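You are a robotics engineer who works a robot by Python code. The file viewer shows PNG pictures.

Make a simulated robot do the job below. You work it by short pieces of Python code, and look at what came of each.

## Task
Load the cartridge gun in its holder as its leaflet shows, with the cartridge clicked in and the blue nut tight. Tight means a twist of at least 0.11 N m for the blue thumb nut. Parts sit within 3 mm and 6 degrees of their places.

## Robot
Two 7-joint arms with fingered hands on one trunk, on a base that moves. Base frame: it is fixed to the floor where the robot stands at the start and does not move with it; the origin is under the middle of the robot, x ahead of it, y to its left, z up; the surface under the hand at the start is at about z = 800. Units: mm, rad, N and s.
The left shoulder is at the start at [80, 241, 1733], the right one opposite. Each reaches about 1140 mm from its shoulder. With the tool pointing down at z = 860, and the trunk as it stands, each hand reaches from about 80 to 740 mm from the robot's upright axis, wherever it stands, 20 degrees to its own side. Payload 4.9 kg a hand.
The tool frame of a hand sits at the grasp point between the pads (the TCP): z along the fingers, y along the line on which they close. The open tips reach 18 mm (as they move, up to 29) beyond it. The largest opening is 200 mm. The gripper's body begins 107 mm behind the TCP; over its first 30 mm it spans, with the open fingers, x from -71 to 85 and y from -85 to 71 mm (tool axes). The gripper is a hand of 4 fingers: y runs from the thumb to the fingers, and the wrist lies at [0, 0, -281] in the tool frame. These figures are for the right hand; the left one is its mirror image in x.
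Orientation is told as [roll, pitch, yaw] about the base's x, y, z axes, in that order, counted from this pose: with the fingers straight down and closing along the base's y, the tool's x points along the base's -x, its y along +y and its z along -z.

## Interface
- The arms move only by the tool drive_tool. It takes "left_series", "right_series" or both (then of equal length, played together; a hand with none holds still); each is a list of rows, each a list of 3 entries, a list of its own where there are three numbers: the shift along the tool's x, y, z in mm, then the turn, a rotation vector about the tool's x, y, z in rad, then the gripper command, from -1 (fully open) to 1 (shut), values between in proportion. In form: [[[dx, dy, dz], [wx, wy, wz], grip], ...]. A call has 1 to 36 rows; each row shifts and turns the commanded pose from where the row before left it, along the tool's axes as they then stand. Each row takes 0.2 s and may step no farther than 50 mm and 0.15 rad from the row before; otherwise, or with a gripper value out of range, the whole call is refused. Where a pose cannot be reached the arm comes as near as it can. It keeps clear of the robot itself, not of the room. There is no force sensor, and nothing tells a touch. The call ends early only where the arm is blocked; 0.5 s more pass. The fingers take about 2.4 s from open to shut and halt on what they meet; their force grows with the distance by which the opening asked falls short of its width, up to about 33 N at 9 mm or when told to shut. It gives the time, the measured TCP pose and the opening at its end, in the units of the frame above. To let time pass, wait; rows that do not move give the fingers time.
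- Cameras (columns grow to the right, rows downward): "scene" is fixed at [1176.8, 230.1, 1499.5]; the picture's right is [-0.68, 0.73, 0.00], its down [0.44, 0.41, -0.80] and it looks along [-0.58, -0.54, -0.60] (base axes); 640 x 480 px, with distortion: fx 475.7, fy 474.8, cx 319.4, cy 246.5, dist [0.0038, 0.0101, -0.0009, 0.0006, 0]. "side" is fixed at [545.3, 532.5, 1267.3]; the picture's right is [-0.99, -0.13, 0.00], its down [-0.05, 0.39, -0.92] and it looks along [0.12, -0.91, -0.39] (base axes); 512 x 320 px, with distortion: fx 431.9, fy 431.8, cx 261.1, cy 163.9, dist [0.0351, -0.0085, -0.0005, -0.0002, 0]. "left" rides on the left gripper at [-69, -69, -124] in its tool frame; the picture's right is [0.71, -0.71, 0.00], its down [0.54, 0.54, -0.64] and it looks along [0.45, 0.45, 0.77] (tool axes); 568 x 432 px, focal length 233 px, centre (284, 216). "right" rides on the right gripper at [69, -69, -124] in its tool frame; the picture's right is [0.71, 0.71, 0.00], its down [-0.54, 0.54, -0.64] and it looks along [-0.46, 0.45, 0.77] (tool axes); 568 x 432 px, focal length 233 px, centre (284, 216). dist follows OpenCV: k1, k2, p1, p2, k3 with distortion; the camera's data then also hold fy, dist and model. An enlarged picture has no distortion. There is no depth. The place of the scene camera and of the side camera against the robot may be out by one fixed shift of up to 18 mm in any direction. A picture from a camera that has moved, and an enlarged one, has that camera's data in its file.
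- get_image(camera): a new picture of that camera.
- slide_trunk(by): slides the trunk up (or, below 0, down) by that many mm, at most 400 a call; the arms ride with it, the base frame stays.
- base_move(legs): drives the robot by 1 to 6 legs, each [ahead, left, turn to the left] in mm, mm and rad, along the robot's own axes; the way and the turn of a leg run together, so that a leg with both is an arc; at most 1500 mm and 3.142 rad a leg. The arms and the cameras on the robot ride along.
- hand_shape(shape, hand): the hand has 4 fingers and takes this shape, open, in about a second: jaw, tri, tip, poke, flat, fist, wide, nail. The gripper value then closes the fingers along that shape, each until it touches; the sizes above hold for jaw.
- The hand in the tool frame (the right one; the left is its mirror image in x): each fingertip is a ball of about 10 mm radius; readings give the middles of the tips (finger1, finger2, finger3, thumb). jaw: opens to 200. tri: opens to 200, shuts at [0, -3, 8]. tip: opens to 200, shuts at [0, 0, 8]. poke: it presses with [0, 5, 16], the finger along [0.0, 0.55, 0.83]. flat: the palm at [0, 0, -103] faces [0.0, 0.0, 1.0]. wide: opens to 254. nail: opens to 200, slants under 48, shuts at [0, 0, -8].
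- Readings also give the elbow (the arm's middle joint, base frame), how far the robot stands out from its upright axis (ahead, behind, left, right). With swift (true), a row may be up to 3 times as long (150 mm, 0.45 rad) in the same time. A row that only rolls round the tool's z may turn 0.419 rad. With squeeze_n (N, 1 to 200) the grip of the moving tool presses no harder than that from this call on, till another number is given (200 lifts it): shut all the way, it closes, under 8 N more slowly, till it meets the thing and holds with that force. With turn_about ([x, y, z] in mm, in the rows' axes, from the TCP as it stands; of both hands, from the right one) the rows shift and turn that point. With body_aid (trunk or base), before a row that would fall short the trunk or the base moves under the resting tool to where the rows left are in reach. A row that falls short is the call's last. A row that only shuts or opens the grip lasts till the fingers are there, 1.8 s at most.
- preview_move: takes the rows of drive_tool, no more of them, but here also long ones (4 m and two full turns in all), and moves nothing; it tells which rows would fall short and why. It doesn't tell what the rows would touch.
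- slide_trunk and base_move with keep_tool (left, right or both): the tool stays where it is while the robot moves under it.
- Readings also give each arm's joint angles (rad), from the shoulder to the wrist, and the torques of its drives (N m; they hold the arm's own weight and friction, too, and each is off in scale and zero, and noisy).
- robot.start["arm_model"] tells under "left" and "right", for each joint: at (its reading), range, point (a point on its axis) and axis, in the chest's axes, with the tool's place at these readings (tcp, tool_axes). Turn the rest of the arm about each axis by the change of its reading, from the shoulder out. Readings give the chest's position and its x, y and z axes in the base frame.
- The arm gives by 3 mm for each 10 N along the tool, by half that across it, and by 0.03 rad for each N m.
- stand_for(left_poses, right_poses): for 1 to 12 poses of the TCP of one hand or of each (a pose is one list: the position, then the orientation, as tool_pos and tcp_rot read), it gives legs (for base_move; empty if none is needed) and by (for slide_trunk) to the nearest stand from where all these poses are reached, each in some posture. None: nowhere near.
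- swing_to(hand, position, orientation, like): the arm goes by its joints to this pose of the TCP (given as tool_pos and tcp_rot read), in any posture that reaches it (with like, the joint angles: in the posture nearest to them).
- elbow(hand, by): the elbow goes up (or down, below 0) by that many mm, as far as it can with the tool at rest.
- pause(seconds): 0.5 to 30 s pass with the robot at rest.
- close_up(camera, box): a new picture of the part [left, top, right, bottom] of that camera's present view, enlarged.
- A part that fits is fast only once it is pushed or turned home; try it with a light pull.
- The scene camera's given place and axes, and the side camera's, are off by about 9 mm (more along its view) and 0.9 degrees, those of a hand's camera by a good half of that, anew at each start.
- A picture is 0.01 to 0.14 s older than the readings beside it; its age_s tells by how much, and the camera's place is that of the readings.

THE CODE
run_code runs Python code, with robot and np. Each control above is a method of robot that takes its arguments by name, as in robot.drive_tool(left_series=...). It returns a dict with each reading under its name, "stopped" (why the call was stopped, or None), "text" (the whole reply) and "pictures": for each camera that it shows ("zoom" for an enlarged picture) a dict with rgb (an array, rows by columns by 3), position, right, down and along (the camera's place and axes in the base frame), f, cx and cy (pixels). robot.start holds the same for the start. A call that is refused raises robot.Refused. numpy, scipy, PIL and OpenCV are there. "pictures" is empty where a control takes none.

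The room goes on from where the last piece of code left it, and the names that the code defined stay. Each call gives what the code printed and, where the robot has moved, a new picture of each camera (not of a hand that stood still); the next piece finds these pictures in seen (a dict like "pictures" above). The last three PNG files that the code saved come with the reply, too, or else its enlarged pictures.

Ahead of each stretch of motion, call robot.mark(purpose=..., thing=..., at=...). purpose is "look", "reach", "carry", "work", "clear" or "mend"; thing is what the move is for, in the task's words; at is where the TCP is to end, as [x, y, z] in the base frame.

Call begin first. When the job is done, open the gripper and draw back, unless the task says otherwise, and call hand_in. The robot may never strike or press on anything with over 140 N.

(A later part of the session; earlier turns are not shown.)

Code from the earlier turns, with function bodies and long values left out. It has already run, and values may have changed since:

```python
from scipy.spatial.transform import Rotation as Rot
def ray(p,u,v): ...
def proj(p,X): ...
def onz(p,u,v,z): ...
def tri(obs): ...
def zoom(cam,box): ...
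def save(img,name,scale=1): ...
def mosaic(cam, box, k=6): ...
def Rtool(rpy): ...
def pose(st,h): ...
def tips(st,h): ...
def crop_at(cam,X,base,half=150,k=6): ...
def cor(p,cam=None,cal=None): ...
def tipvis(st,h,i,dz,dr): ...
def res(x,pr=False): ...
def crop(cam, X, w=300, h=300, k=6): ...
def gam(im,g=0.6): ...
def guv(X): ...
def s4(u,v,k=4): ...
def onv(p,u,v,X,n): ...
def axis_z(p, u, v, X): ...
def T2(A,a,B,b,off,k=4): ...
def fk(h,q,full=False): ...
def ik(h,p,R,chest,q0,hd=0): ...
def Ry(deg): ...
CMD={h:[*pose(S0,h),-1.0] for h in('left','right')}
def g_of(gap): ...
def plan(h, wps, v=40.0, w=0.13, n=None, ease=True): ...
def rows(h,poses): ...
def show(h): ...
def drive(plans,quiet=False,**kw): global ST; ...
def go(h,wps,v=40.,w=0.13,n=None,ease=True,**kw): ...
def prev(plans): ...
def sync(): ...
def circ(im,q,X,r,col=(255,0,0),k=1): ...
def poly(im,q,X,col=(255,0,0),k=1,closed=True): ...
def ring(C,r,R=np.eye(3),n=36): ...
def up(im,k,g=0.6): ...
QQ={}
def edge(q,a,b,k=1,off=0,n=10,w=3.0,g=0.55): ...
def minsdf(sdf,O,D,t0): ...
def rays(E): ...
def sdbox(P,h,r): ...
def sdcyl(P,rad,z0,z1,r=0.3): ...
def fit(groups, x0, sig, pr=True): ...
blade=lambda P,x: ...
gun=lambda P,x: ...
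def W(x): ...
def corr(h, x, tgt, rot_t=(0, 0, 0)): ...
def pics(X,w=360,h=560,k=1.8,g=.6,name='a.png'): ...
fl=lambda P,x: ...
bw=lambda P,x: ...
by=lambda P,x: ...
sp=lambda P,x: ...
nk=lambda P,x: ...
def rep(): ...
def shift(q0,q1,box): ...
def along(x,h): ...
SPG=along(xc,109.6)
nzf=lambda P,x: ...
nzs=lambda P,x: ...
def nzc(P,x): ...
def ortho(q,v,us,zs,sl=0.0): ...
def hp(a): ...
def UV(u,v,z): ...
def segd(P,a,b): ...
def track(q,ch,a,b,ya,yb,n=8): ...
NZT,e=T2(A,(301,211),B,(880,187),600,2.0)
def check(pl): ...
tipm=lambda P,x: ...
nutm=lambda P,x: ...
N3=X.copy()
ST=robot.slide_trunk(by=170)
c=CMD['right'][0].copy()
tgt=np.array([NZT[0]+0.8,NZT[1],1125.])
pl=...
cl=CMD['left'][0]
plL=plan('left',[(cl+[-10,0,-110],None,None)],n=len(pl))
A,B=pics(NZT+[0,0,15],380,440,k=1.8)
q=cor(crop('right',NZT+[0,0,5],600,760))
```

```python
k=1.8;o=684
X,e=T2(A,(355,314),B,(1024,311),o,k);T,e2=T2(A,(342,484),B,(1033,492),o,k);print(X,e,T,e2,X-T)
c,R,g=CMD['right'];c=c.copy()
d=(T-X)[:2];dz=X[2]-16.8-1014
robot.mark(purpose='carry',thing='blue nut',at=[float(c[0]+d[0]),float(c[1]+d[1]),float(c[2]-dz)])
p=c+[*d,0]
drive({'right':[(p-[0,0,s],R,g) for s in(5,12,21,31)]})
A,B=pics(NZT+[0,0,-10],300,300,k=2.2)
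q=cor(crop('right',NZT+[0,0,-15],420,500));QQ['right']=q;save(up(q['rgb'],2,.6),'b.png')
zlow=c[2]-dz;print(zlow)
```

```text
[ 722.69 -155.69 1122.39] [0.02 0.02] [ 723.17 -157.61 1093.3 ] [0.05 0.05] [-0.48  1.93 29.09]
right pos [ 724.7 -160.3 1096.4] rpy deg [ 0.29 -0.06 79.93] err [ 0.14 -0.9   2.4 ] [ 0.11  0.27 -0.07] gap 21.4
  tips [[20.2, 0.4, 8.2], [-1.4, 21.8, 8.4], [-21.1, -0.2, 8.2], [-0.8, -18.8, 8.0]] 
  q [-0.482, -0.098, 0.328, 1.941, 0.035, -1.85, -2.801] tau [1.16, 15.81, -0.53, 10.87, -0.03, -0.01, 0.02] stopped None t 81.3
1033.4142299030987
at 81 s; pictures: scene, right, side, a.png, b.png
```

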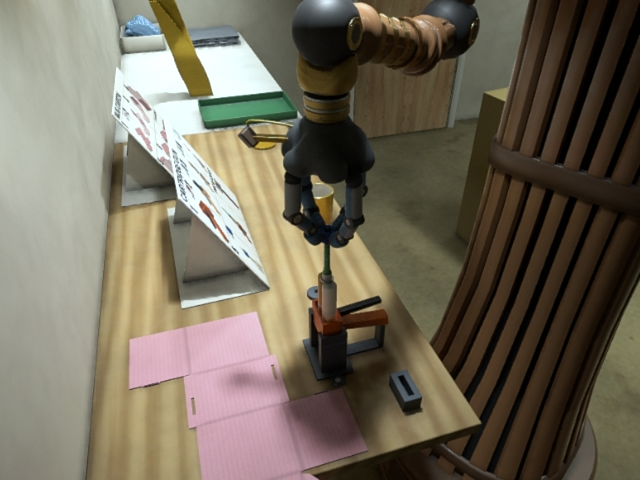

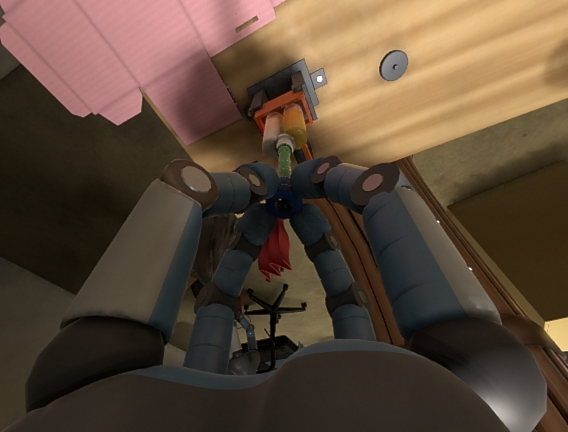

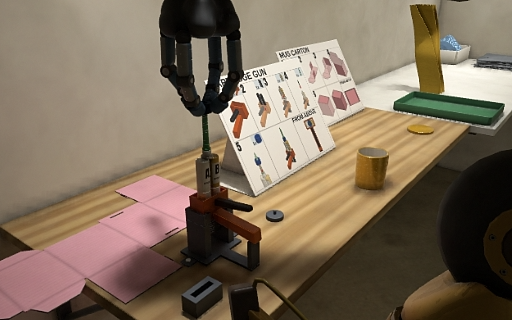

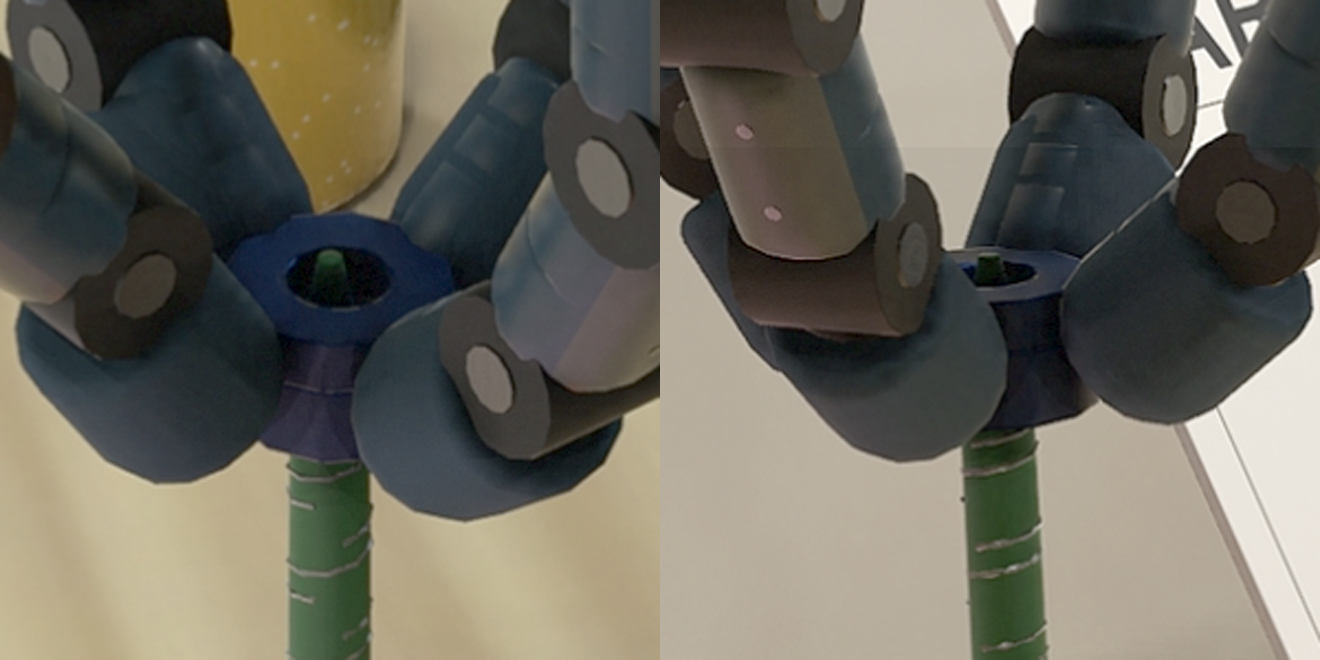

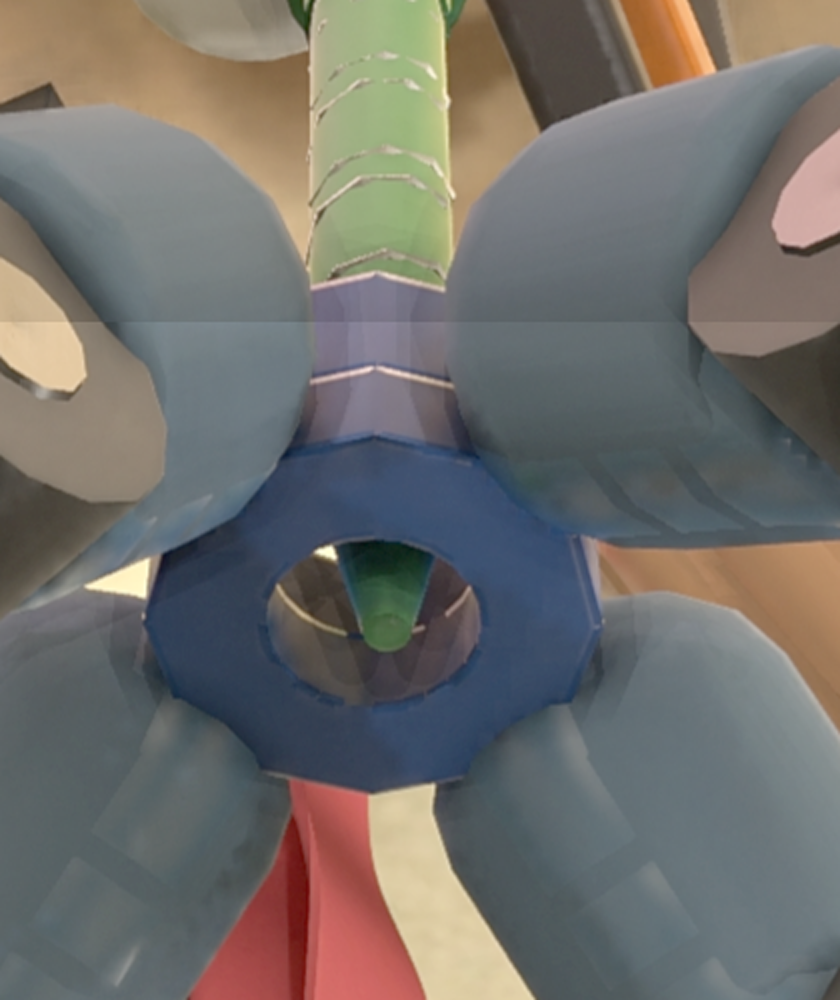

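```python
c,R,g=CMD['right'];c=c.copy();p=c+[-0.15,-1.15,0];D=c[2]-zlow+1.0
drive({'right':[(p-[0,0,s],R,g) for s in(2,8,18,30,42,52,D-3,D)]})
A,B=pics(SPG+[0,0,12],300,380,k=2.2)
q=cor(crop('right',SPG+[0,0,5],420,500));QQ['right']=q;save(up(q['rgb'],2,.6),'b.png')
```

```text
right pos [ 723.4 -160.5 1033.9] rpy deg [ 0.29 -0.06 79.93] err [-1.01  0.05  1.49] [ 0.11  0.27 -0.07] gap 21.4
  tips [[20.2, 0.4, 8.2], [-1.4, 21.8, 8.4], [-21.1, -0.2, 8.2], [-0.8, -18.8, 8.0]] 
  q [-0.478, -0.115, 0.321, 1.806, 0.038, -1.698, -2.801] tau [1.26, 14.79, -0.11, 10.3, 0.2, 0.18, -0.01] stopped None t 83.4
at 83 s; pictures: scene, right, side, a.png, b.png
```

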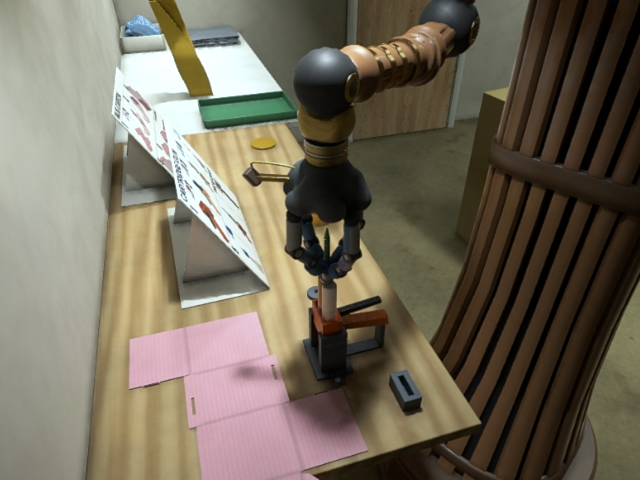

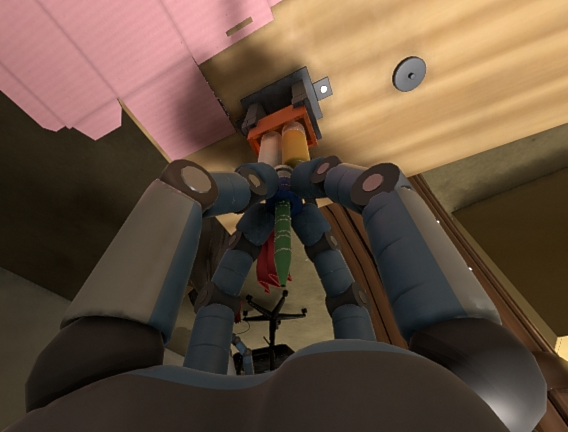

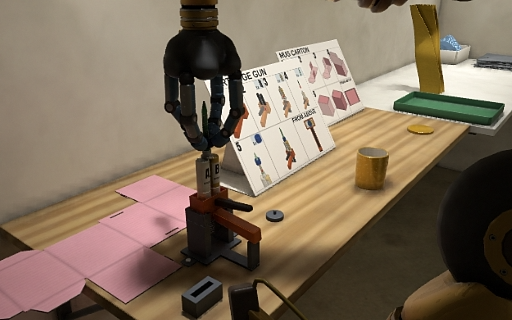

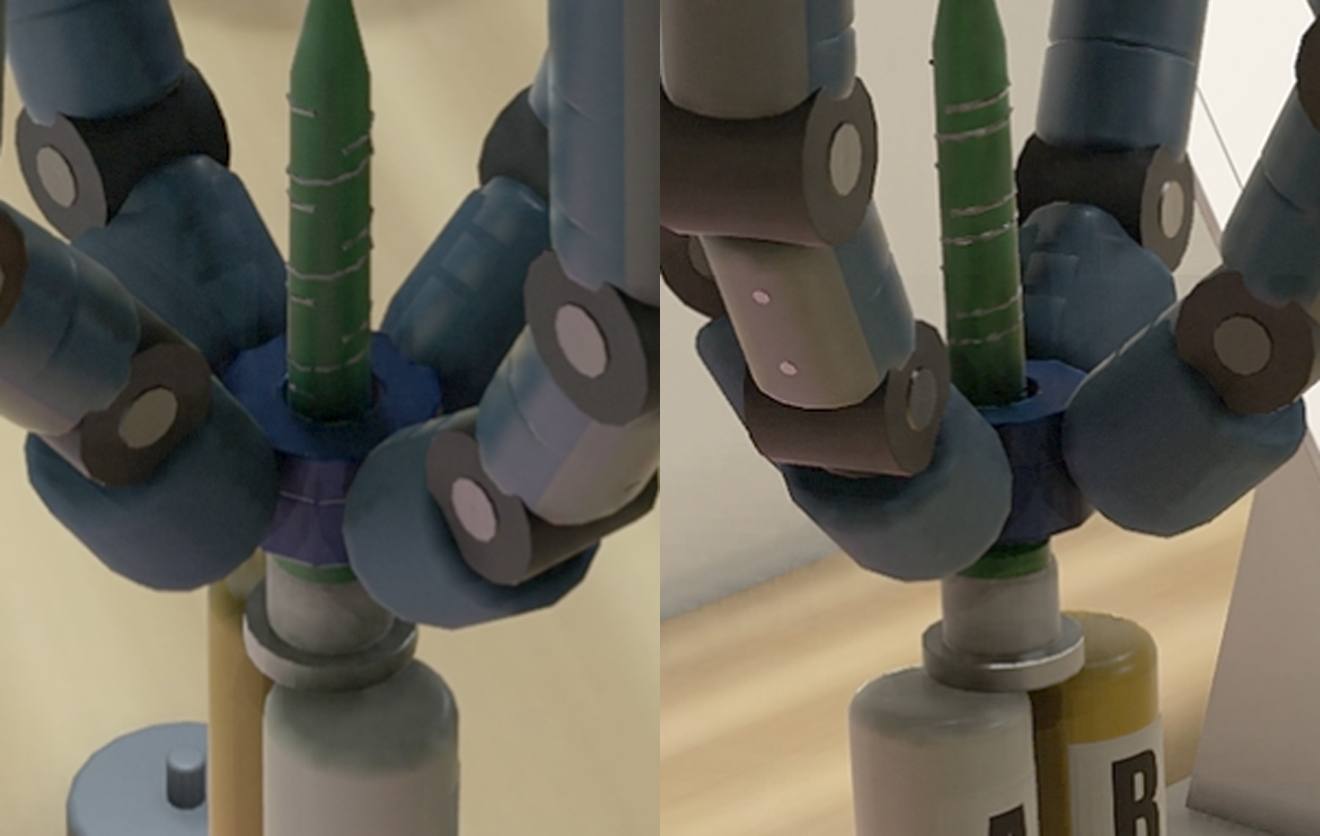

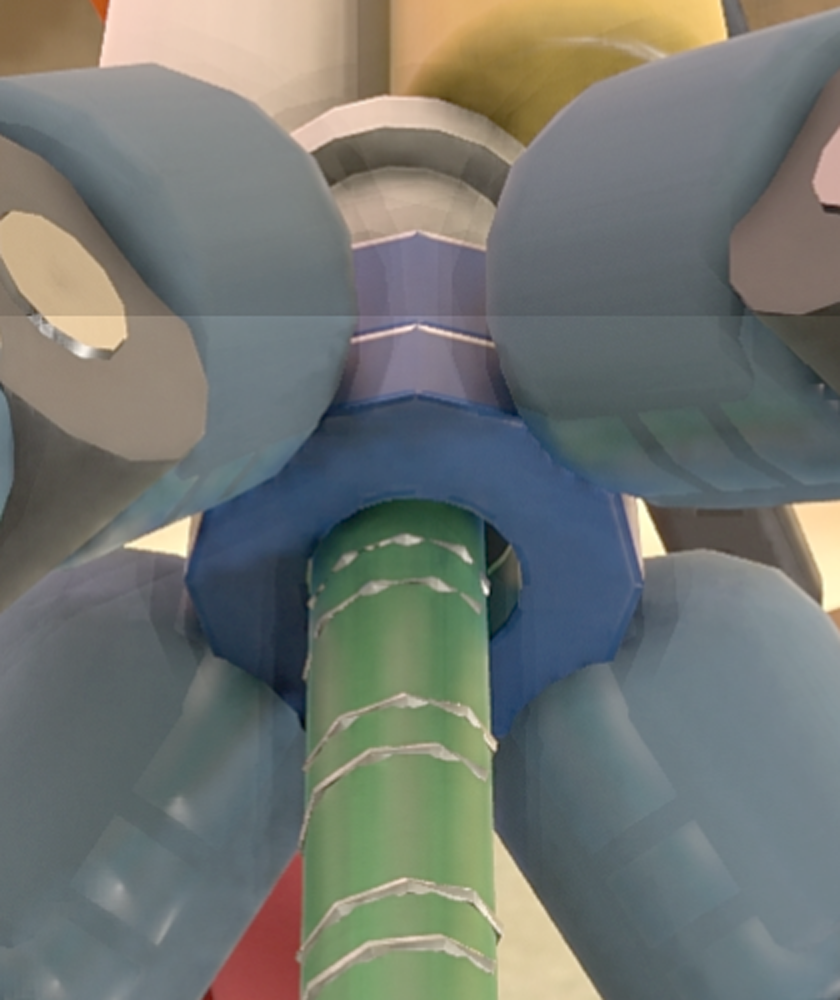

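```python
c,R,g=CMD['right'];c=c.copy();p=c+[0.9,0.25,0]
drive({'right':[(p-[0,0,s],R,g) for s in(1,3,5,7,9,10.5)]})
A,B=pics(SPG+[0,0,6],300,380,k=2.2)
q=cor(crop('right',SPG+[0,0,0],420,500));QQ['right']=q;save(up(q['rgb'],2,.6),'b.png')
```

```text
right pos [ 725.4 -160.  1025.3] rpy deg [ 0.29 -0.06 79.93] err [0.09 0.3  3.39] [ 0.11  0.27 -0.07] gap 21.8
  tips [[20.2, 0.4, 8.2], [-0.2, 20.6, 7.7], [-21.1, -0.2, 8.2], [-0.8, -18.8, 8.0]] 
  q [-0.478, -0.112, 0.321, 1.78, 0.037, -1.677, -2.803] tau [1.33, 12.97, -0.44, 9.42, 0.0, 0.3, -0.08] stopped None t 85.0
at 85 s; pictures: scene, right, side, a.png, b.png
```

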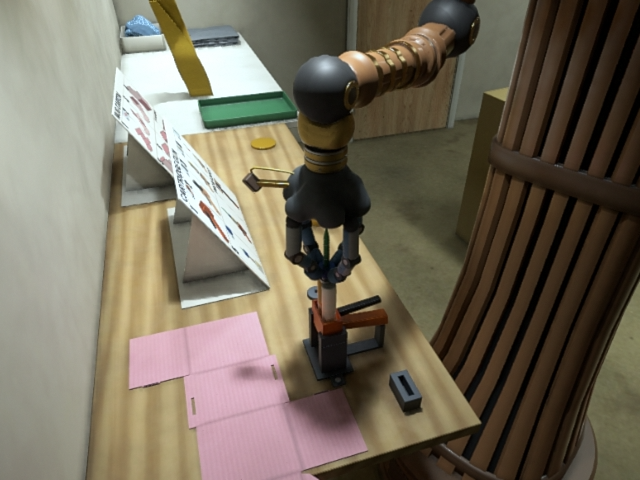

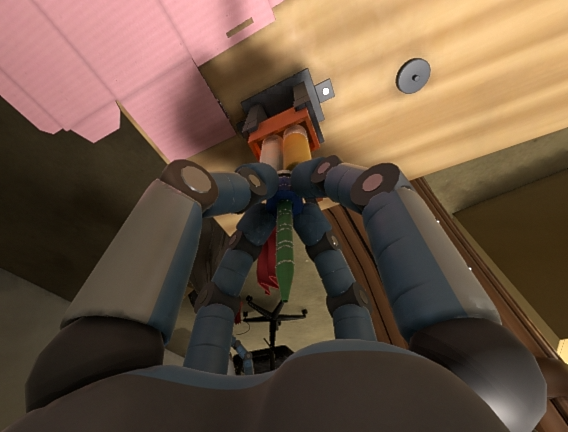

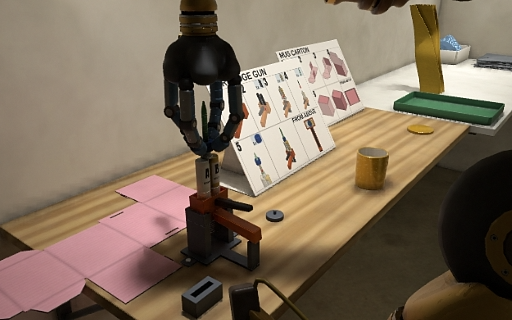

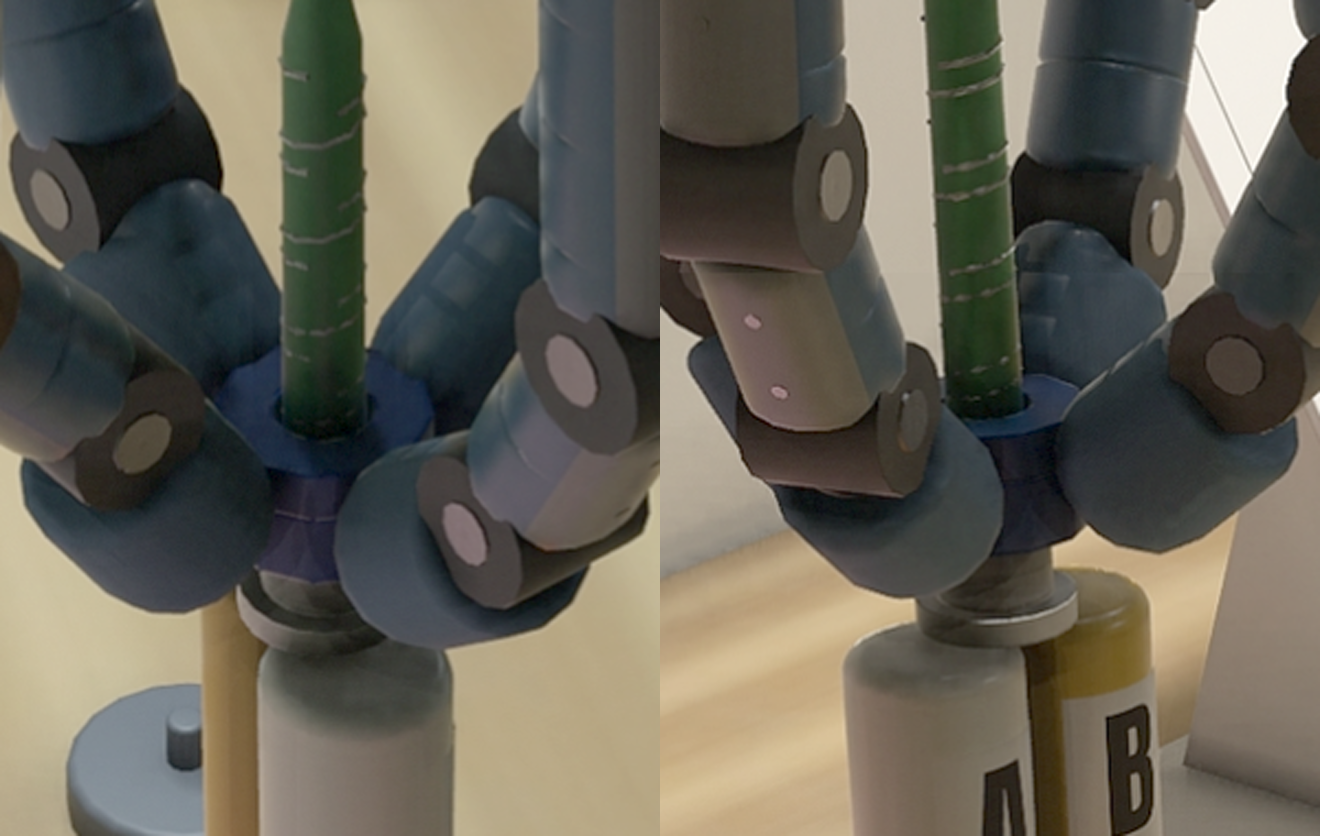

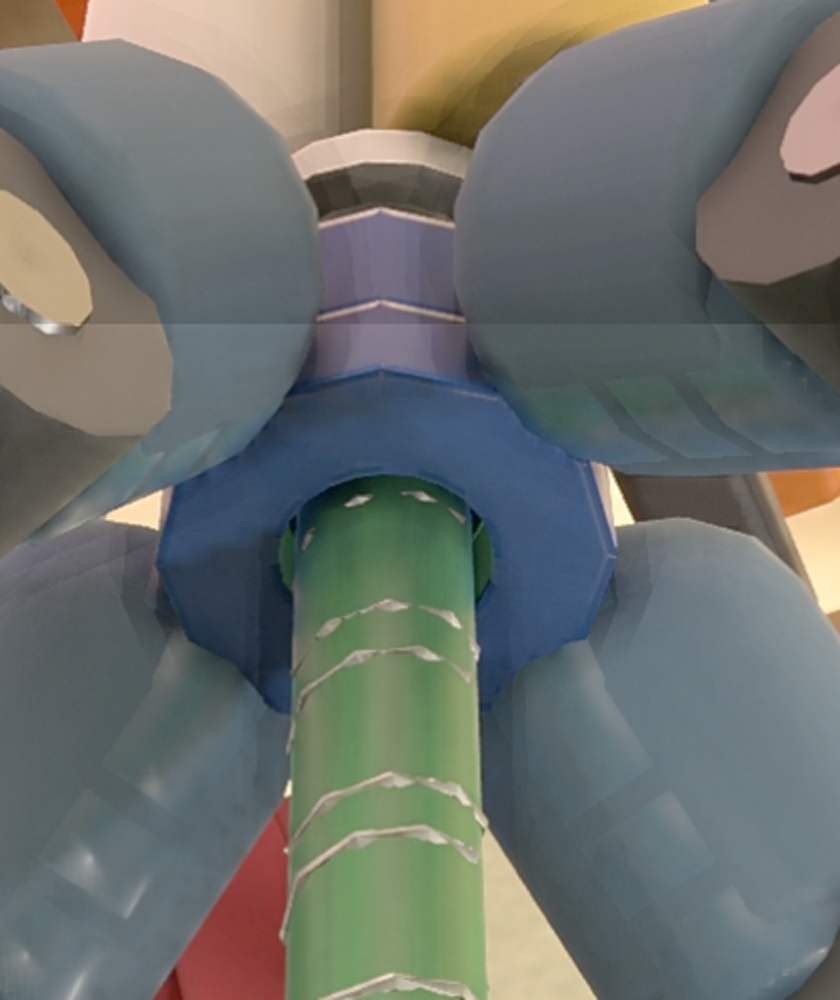

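```python
YAW=80.0
def nutz():
    return None
def turn(deg,dz,step=16.,quiet=True,**kw):
    global YAW
    p,R,g=CMD['right'];n=max(1,int(np.ceil(abs(deg)/step)))
    sp=np.ones(n)
    if n>=4: sp[0]=.6;sp[-1]=.6
    fr=np.cumsum(sp)/sp.sum()
    pl=[(p+[0,0,dz*f],R@Rot.from_rotvec([0,0,np.radians(deg)*f]).as_matrix(),g) for f in fr]
    drive({'right':pl},quiet=True,**kw);YAW-=deg
    print('yaw',round(YAW,1),round(np.degrees(ST['right_tcp_rot'][2]),1),'pos',ST['right_tool_pos'],'cmd z',round(CMD['right'][0][2],1),'q7',ST['right_joint angles'][6],'tau',ST['right_joint torques'],'gap',ST['right_finger_gap'],ST['right_fingertips'])
def handcrop(name='b.png'):
    z=zoom('right',[237,160,331,232]);z['cam']='right'
    if name: save(up(z['rgb'],1.6,.6),name)
    return z
H0=handcrop('c.png');B0=B
robot.mark(purpose='work',thing='blue nut',at=[float(CMD['right'][0][0]),float(CMD['right'][0][1]),1018.])
turn(90,-0.6)
A,B=pics(SPG+[0,0,6],300,380,k=2.2);H1=handcrop()
```

```text
yaw -10.0 -10.1 pos [724.9, -160.2, 1024.8] cmd z 1021.3 q7 -1.246 tau [1.26, 14.74, -0.86, 10.1, 0.23, 0.71, 0.01] gap 22.3 [[20.2, 0.4, 8.2], [-0.6, 21.2, 7.1], [-21.1, -0.2, 8.2], [-0.8, -18.8, 8.0]]
at 87 s; pictures: scene, right, side, c.png, a.png, b.png
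```

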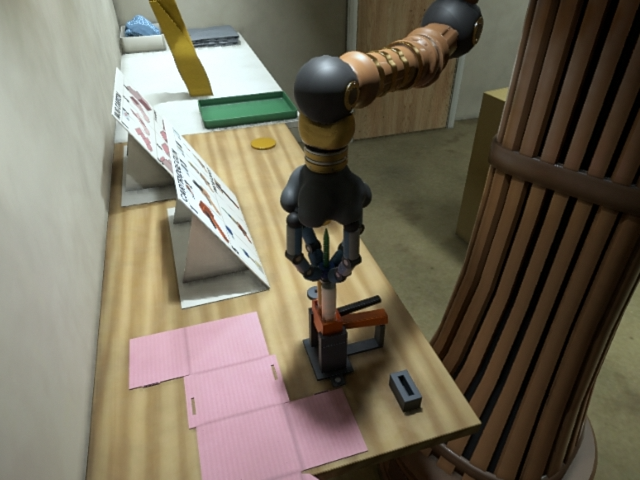

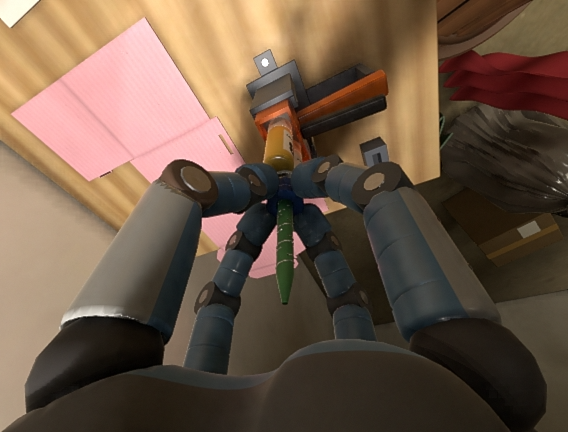

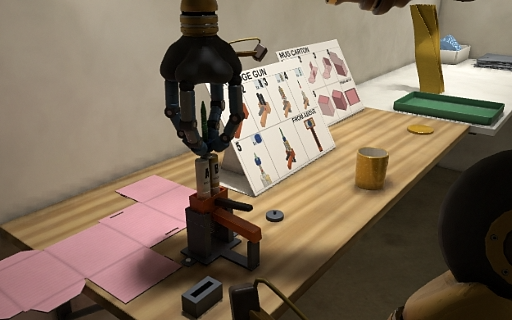

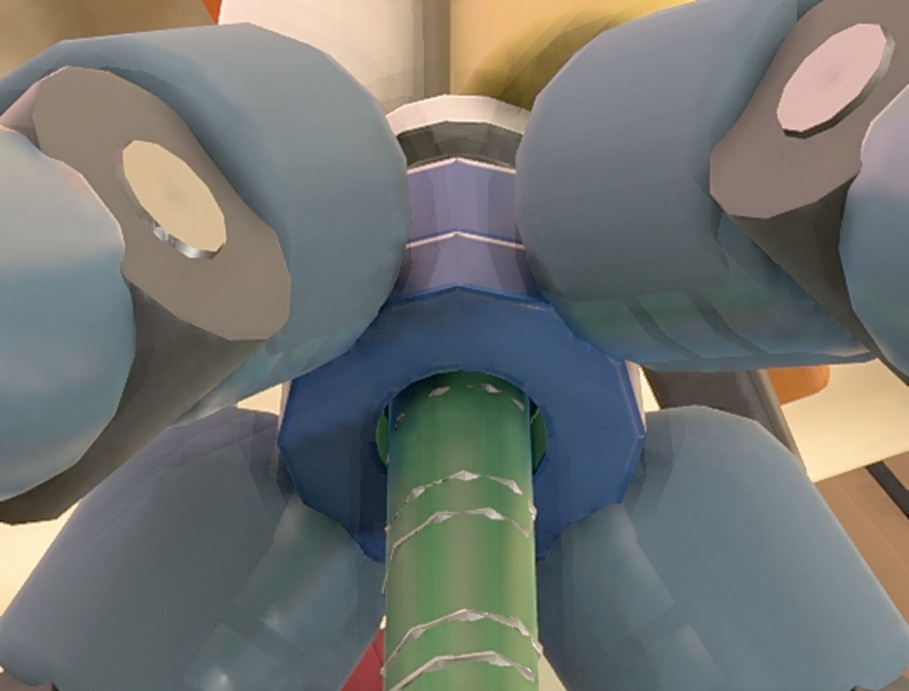

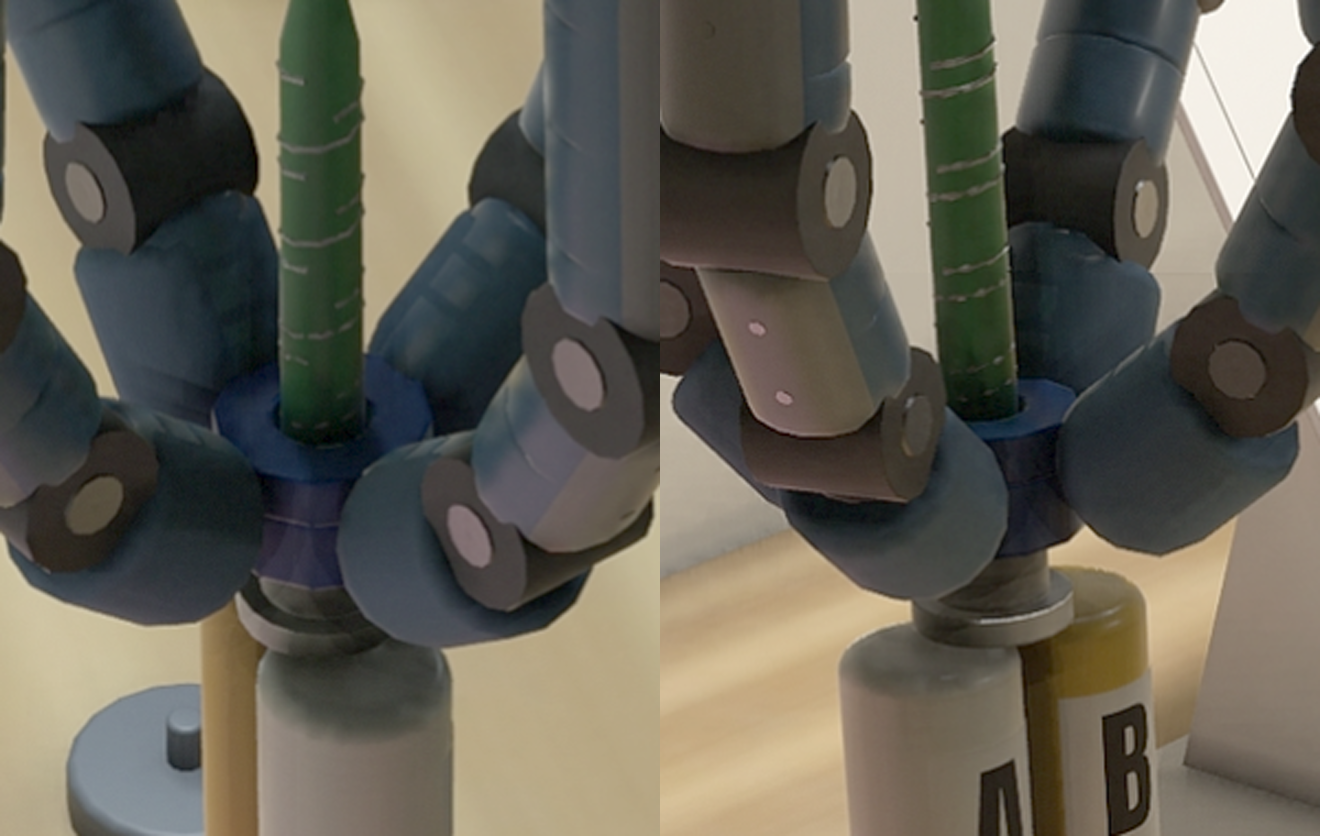

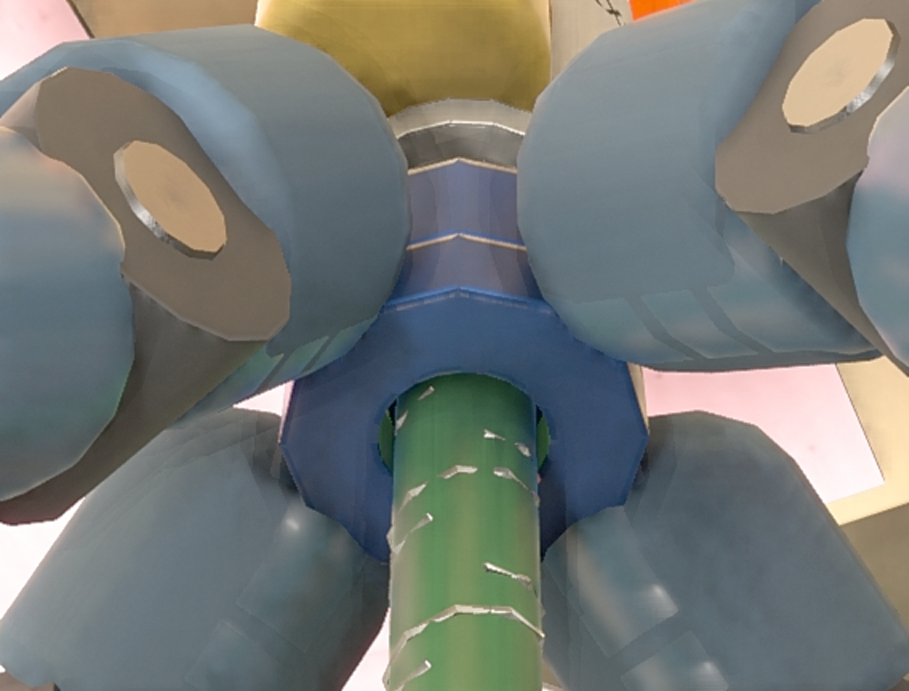

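```python
def nudge(d):
    global PEND
    PEND=np.array(d,float)
PEND=np.zeros(3)
def turn(deg,dz,step=18.,**kw):
    global YAW,PEND
    p,R,g=CMD['right'];n=max(1,int(np.ceil(abs(deg)/step)))
    sp=np.ones(n)
    if n>=4: sp[0]=.6;sp[-1]=.6
    fr=np.cumsum(sp)/sp.sum()
    pl=[(p+(PEND+[0,0,dz])*f,R@Rot.from_rotvec([0,0,np.radians(deg)*f]).as_matrix(),g) for f in fr];PEND=np.zeros(3)
    drive({'right':pl},quiet=True,**kw);YAW-=deg
    print('yaw',round(YAW,1),round(np.degrees(ST['right_tcp_rot'][2]),1),'pos',ST['right_tool_pos'],'cmd z',round(CMD['right'][0][2],1),'q7',ST['right_joint angles'][6],'tau',ST['right_joint torques'],'gap',ST['right_finger_gap'],ST['right_fingertips'])
nudge([-0.7,0.2,0])
turn(115,-0.4,squeeze_n=6)
if abs(ST['right_joint torques'][6])<0.1: turn(115,-0.6)
A,B=pics(SPG+[0,0,6],300,380,k=2.2);H1=handcrop()
```

```text
yaw -125.0 -125.0 pos [725.1, -159.5, 1024.5] cmd z 1020.9 q7 0.754 tau [1.85, 14.14, -0.38, 9.19, -0.57, 0.2, -0.03] gap 21.5 [[20.2, 0.4, 8.2], [0.3, 20.2, 8.2], [-21.1, -0.2, 8.2], [-0.8, -18.8, 8.0]]
yaw -240.0 119.9 pos [725.8, -159.0, 1023.8] cmd z 1020.3 q7 2.749 tau [0.87, 13.71, -1.0, 9.7, -0.3, -0.14, 0.1] gap 22.9 [[21.3, -0.2, 8.3], [0.3, 20.2, 8.2], [-21.1, -0.2, 8.2], [-0.2, -20.1, 6.8]]
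at 90 s; pictures: scene, right, side, a.png, b.png
```

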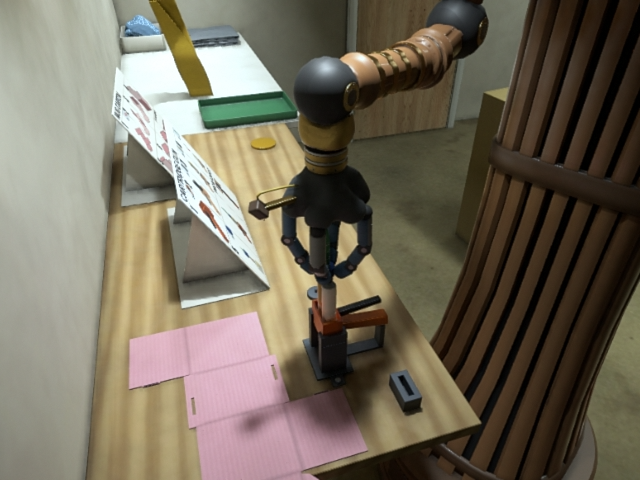

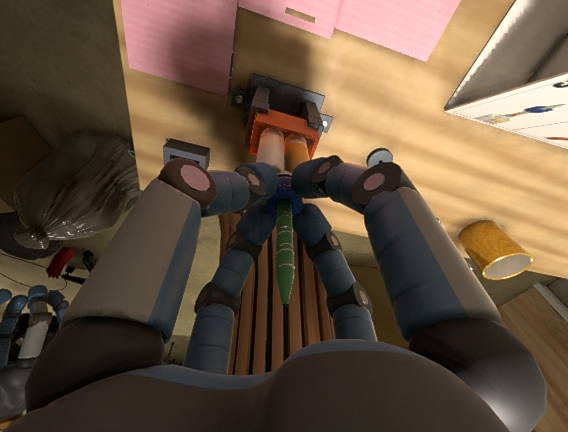

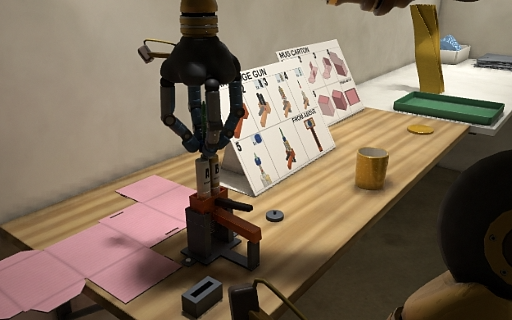

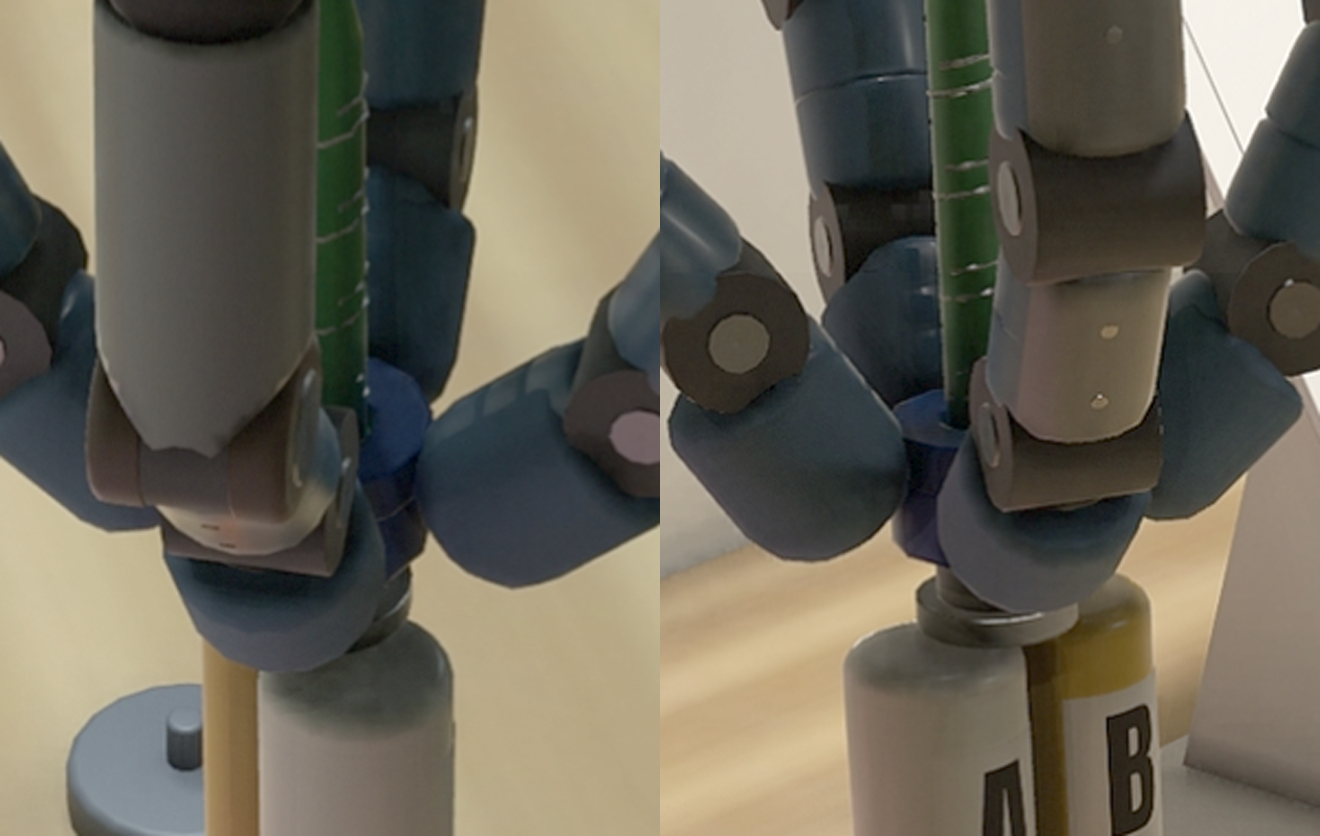

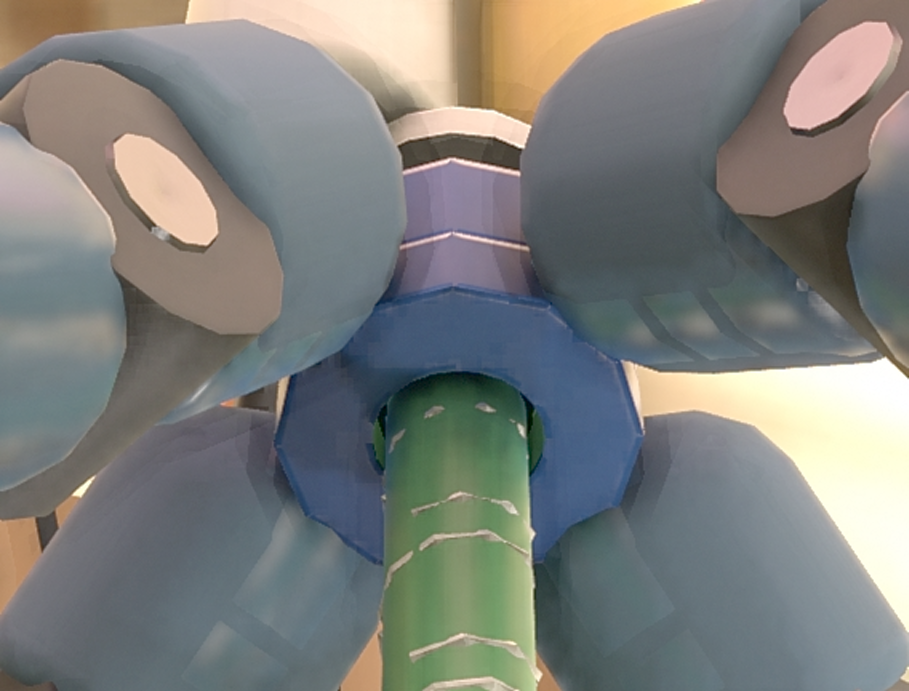

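```python
def rz(R,deg): return R@Rot.from_rotvec([0,0,np.radians(deg)]).as_matrix()
def regrip(back,dz,sq,gap=48):
    global YAW
    p,R,_=CMD['right'];g=g_of(gap)
    n=int(np.ceil(back/23.))+1;sp=np.ones(n);sp[0]=.5;sp[-1]=.5;fr=np.cumsum(sp)/sp.sum()
    p=p+[0,0,dz]
    pl=[(p,R,g),(p,R,g)]+[(p,rz(R,-back*f),g) for f in fr]
    drive({'right':pl},quiet=True);YAW+=back
    print('back',round(YAW,1),ST['right_tool_pos'],ST['right_joint angles'][6],ST['right_finger_gap'],ST['right_fingertips'],ST['right_joint torques'])
turn(10,0)
regrip(330,1.3,3.5)
A,B=pics(SPG+[0,0,-6],300,380,k=2.2);H1=handcrop()
```

```text
yaw -250.0 109.9 pos [725.6, -159.1, 1023.7] cmd z 1020.3 q7 2.92 tau [1.1, 14.44, -0.93, 9.5, -0.48, -0.2, -0.03] gap 22.9 [[21.3, -0.2, 8.3], [0.3, 20.2, 8.2], [-21.1, -0.2, 8.2], [-0.2, -20.1, 6.8]]
back 80.0 [724.8, -159.2, 1022.5] -2.787 48.0 [[32.6, -0.2, 8.2], [-0.5, 32.9, 8.1], [-34.3, -0.6, 9.8], [-1.0, -33.1, 8.1]] [0.46, 14.21, -0.66, 10.99, 0.09, 0.2, 0.06]
at 96 s; pictures: scene, right, side, a.png, b.png
```

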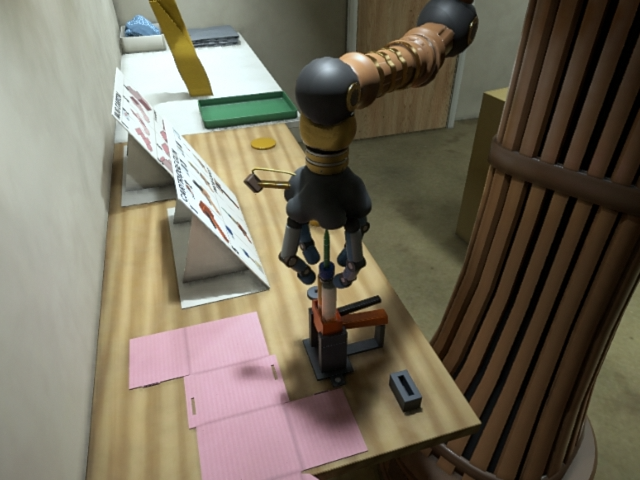

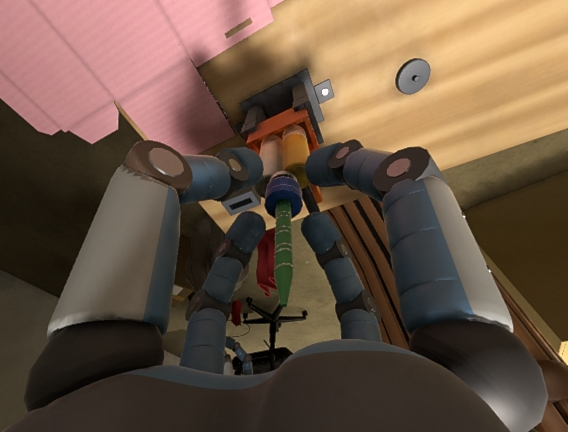

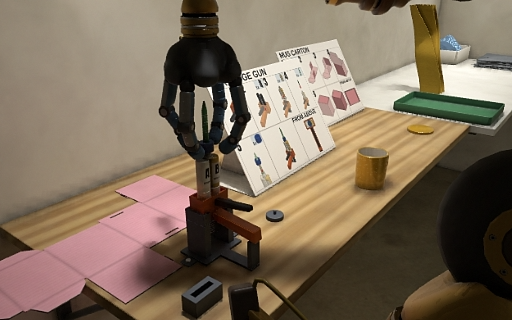

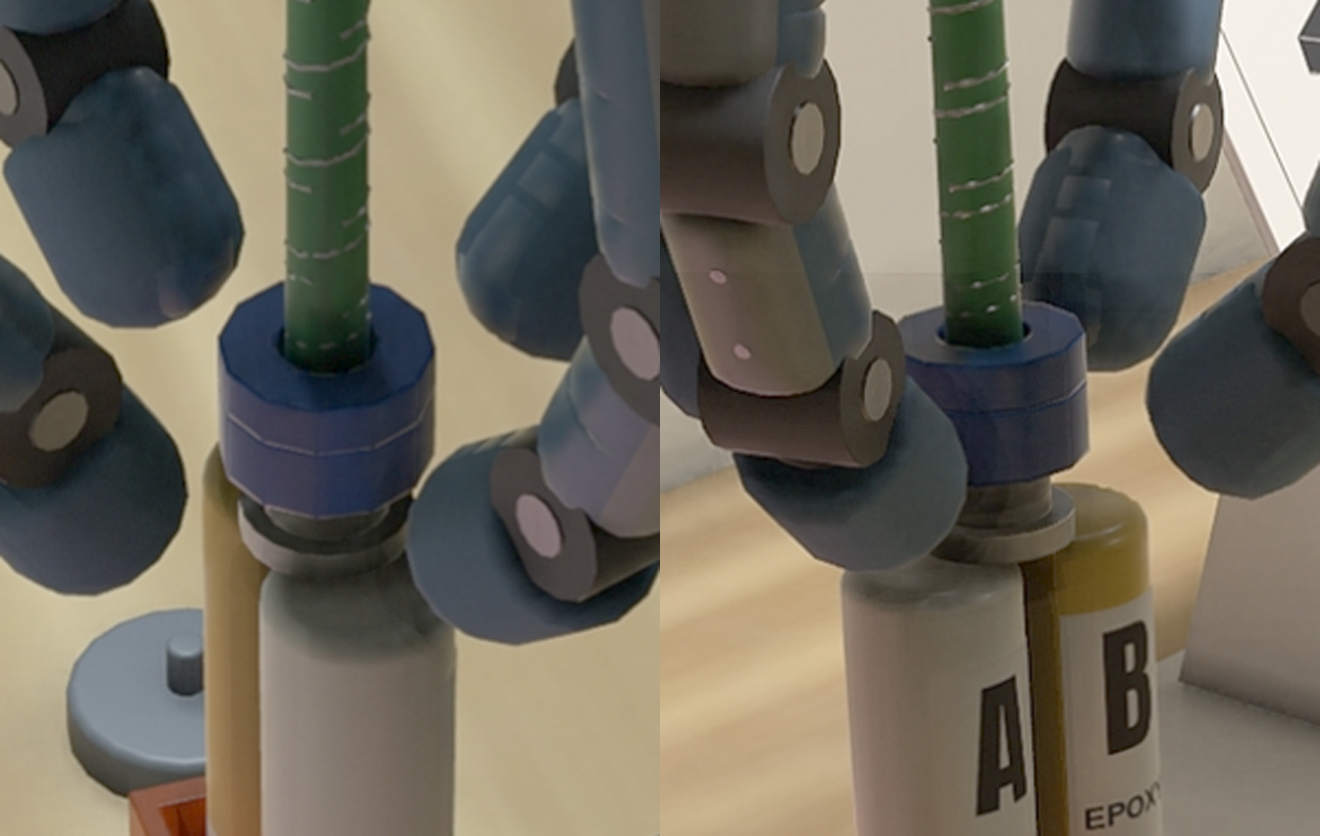

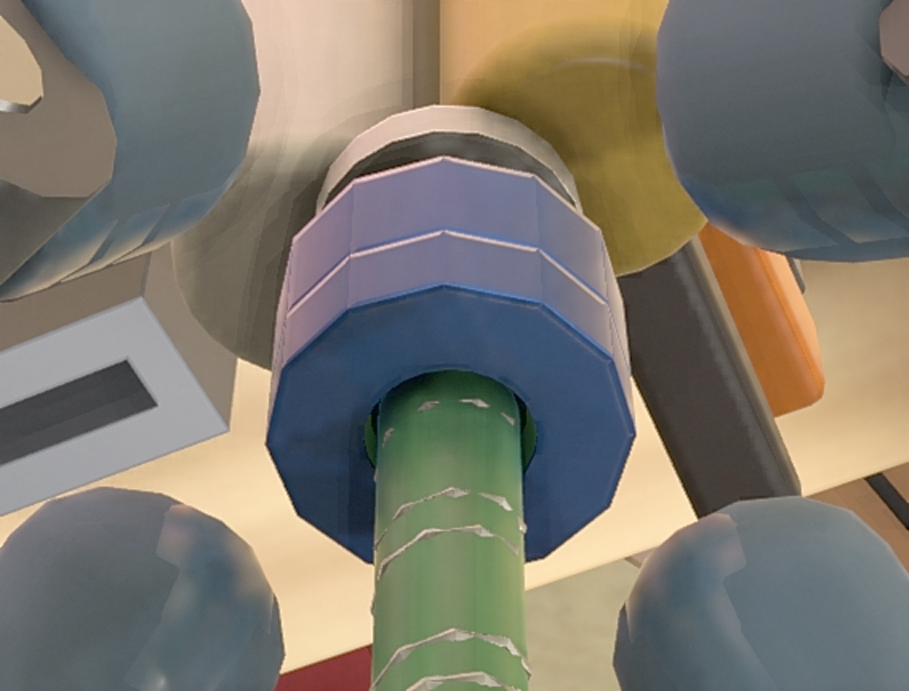

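```python
k=2.2;o=660
X,e=T2(A,(326,341),B,(985,334),o,k);print('nut top',X,e);NZS=[X]
def grip(sq):
    p,R,_=CMD['right'];drive({'right':[(p,R,1.0)]},quiet=True,squeeze_n=sq)
    print('grip',ST['t'],ST['right_finger_gap'],ST['right_fingertips'],ST['right_joint torques'])
grip(3.5)
if ST['right_finger_gap']>27: grip(3.5)
H0=handcrop('c.png')
turn(330,-1.8,step=20)
A,B=pics(SPG+[0,0,-6],300,380,k=2.2);H1=handcrop()
```

```text
nut top [ 723.1  -158.4  1019.54] [0.18 0.18]
grip 97.5 22.7 [[20.4, -1.0, 8.7], [-0.2, 21.2, 8.4], [-21.2, -0.1, 9.5], [-0.6, -21.2, 8.4]] [1.39, 15.22, -0.51, 11.02, 0.04, 0.14, -0.01]
yaw -250.0 109.5 pos [723.6, -159.2, 1020.4] cmd z 1019.8 q7 2.916 tau [1.1, 17.88, -1.07, 11.44, 0.17, 0.54, -0.03] gap 23.4 [[20.0, -0.3, 8.3], [-0.2, 21.2, 8.4], [-22.2, -0.3, 8.3], [0.0, -20.2, 6.6]]
at 101 s; pictures: scene, right, side, c.png, a.png, b.png
```

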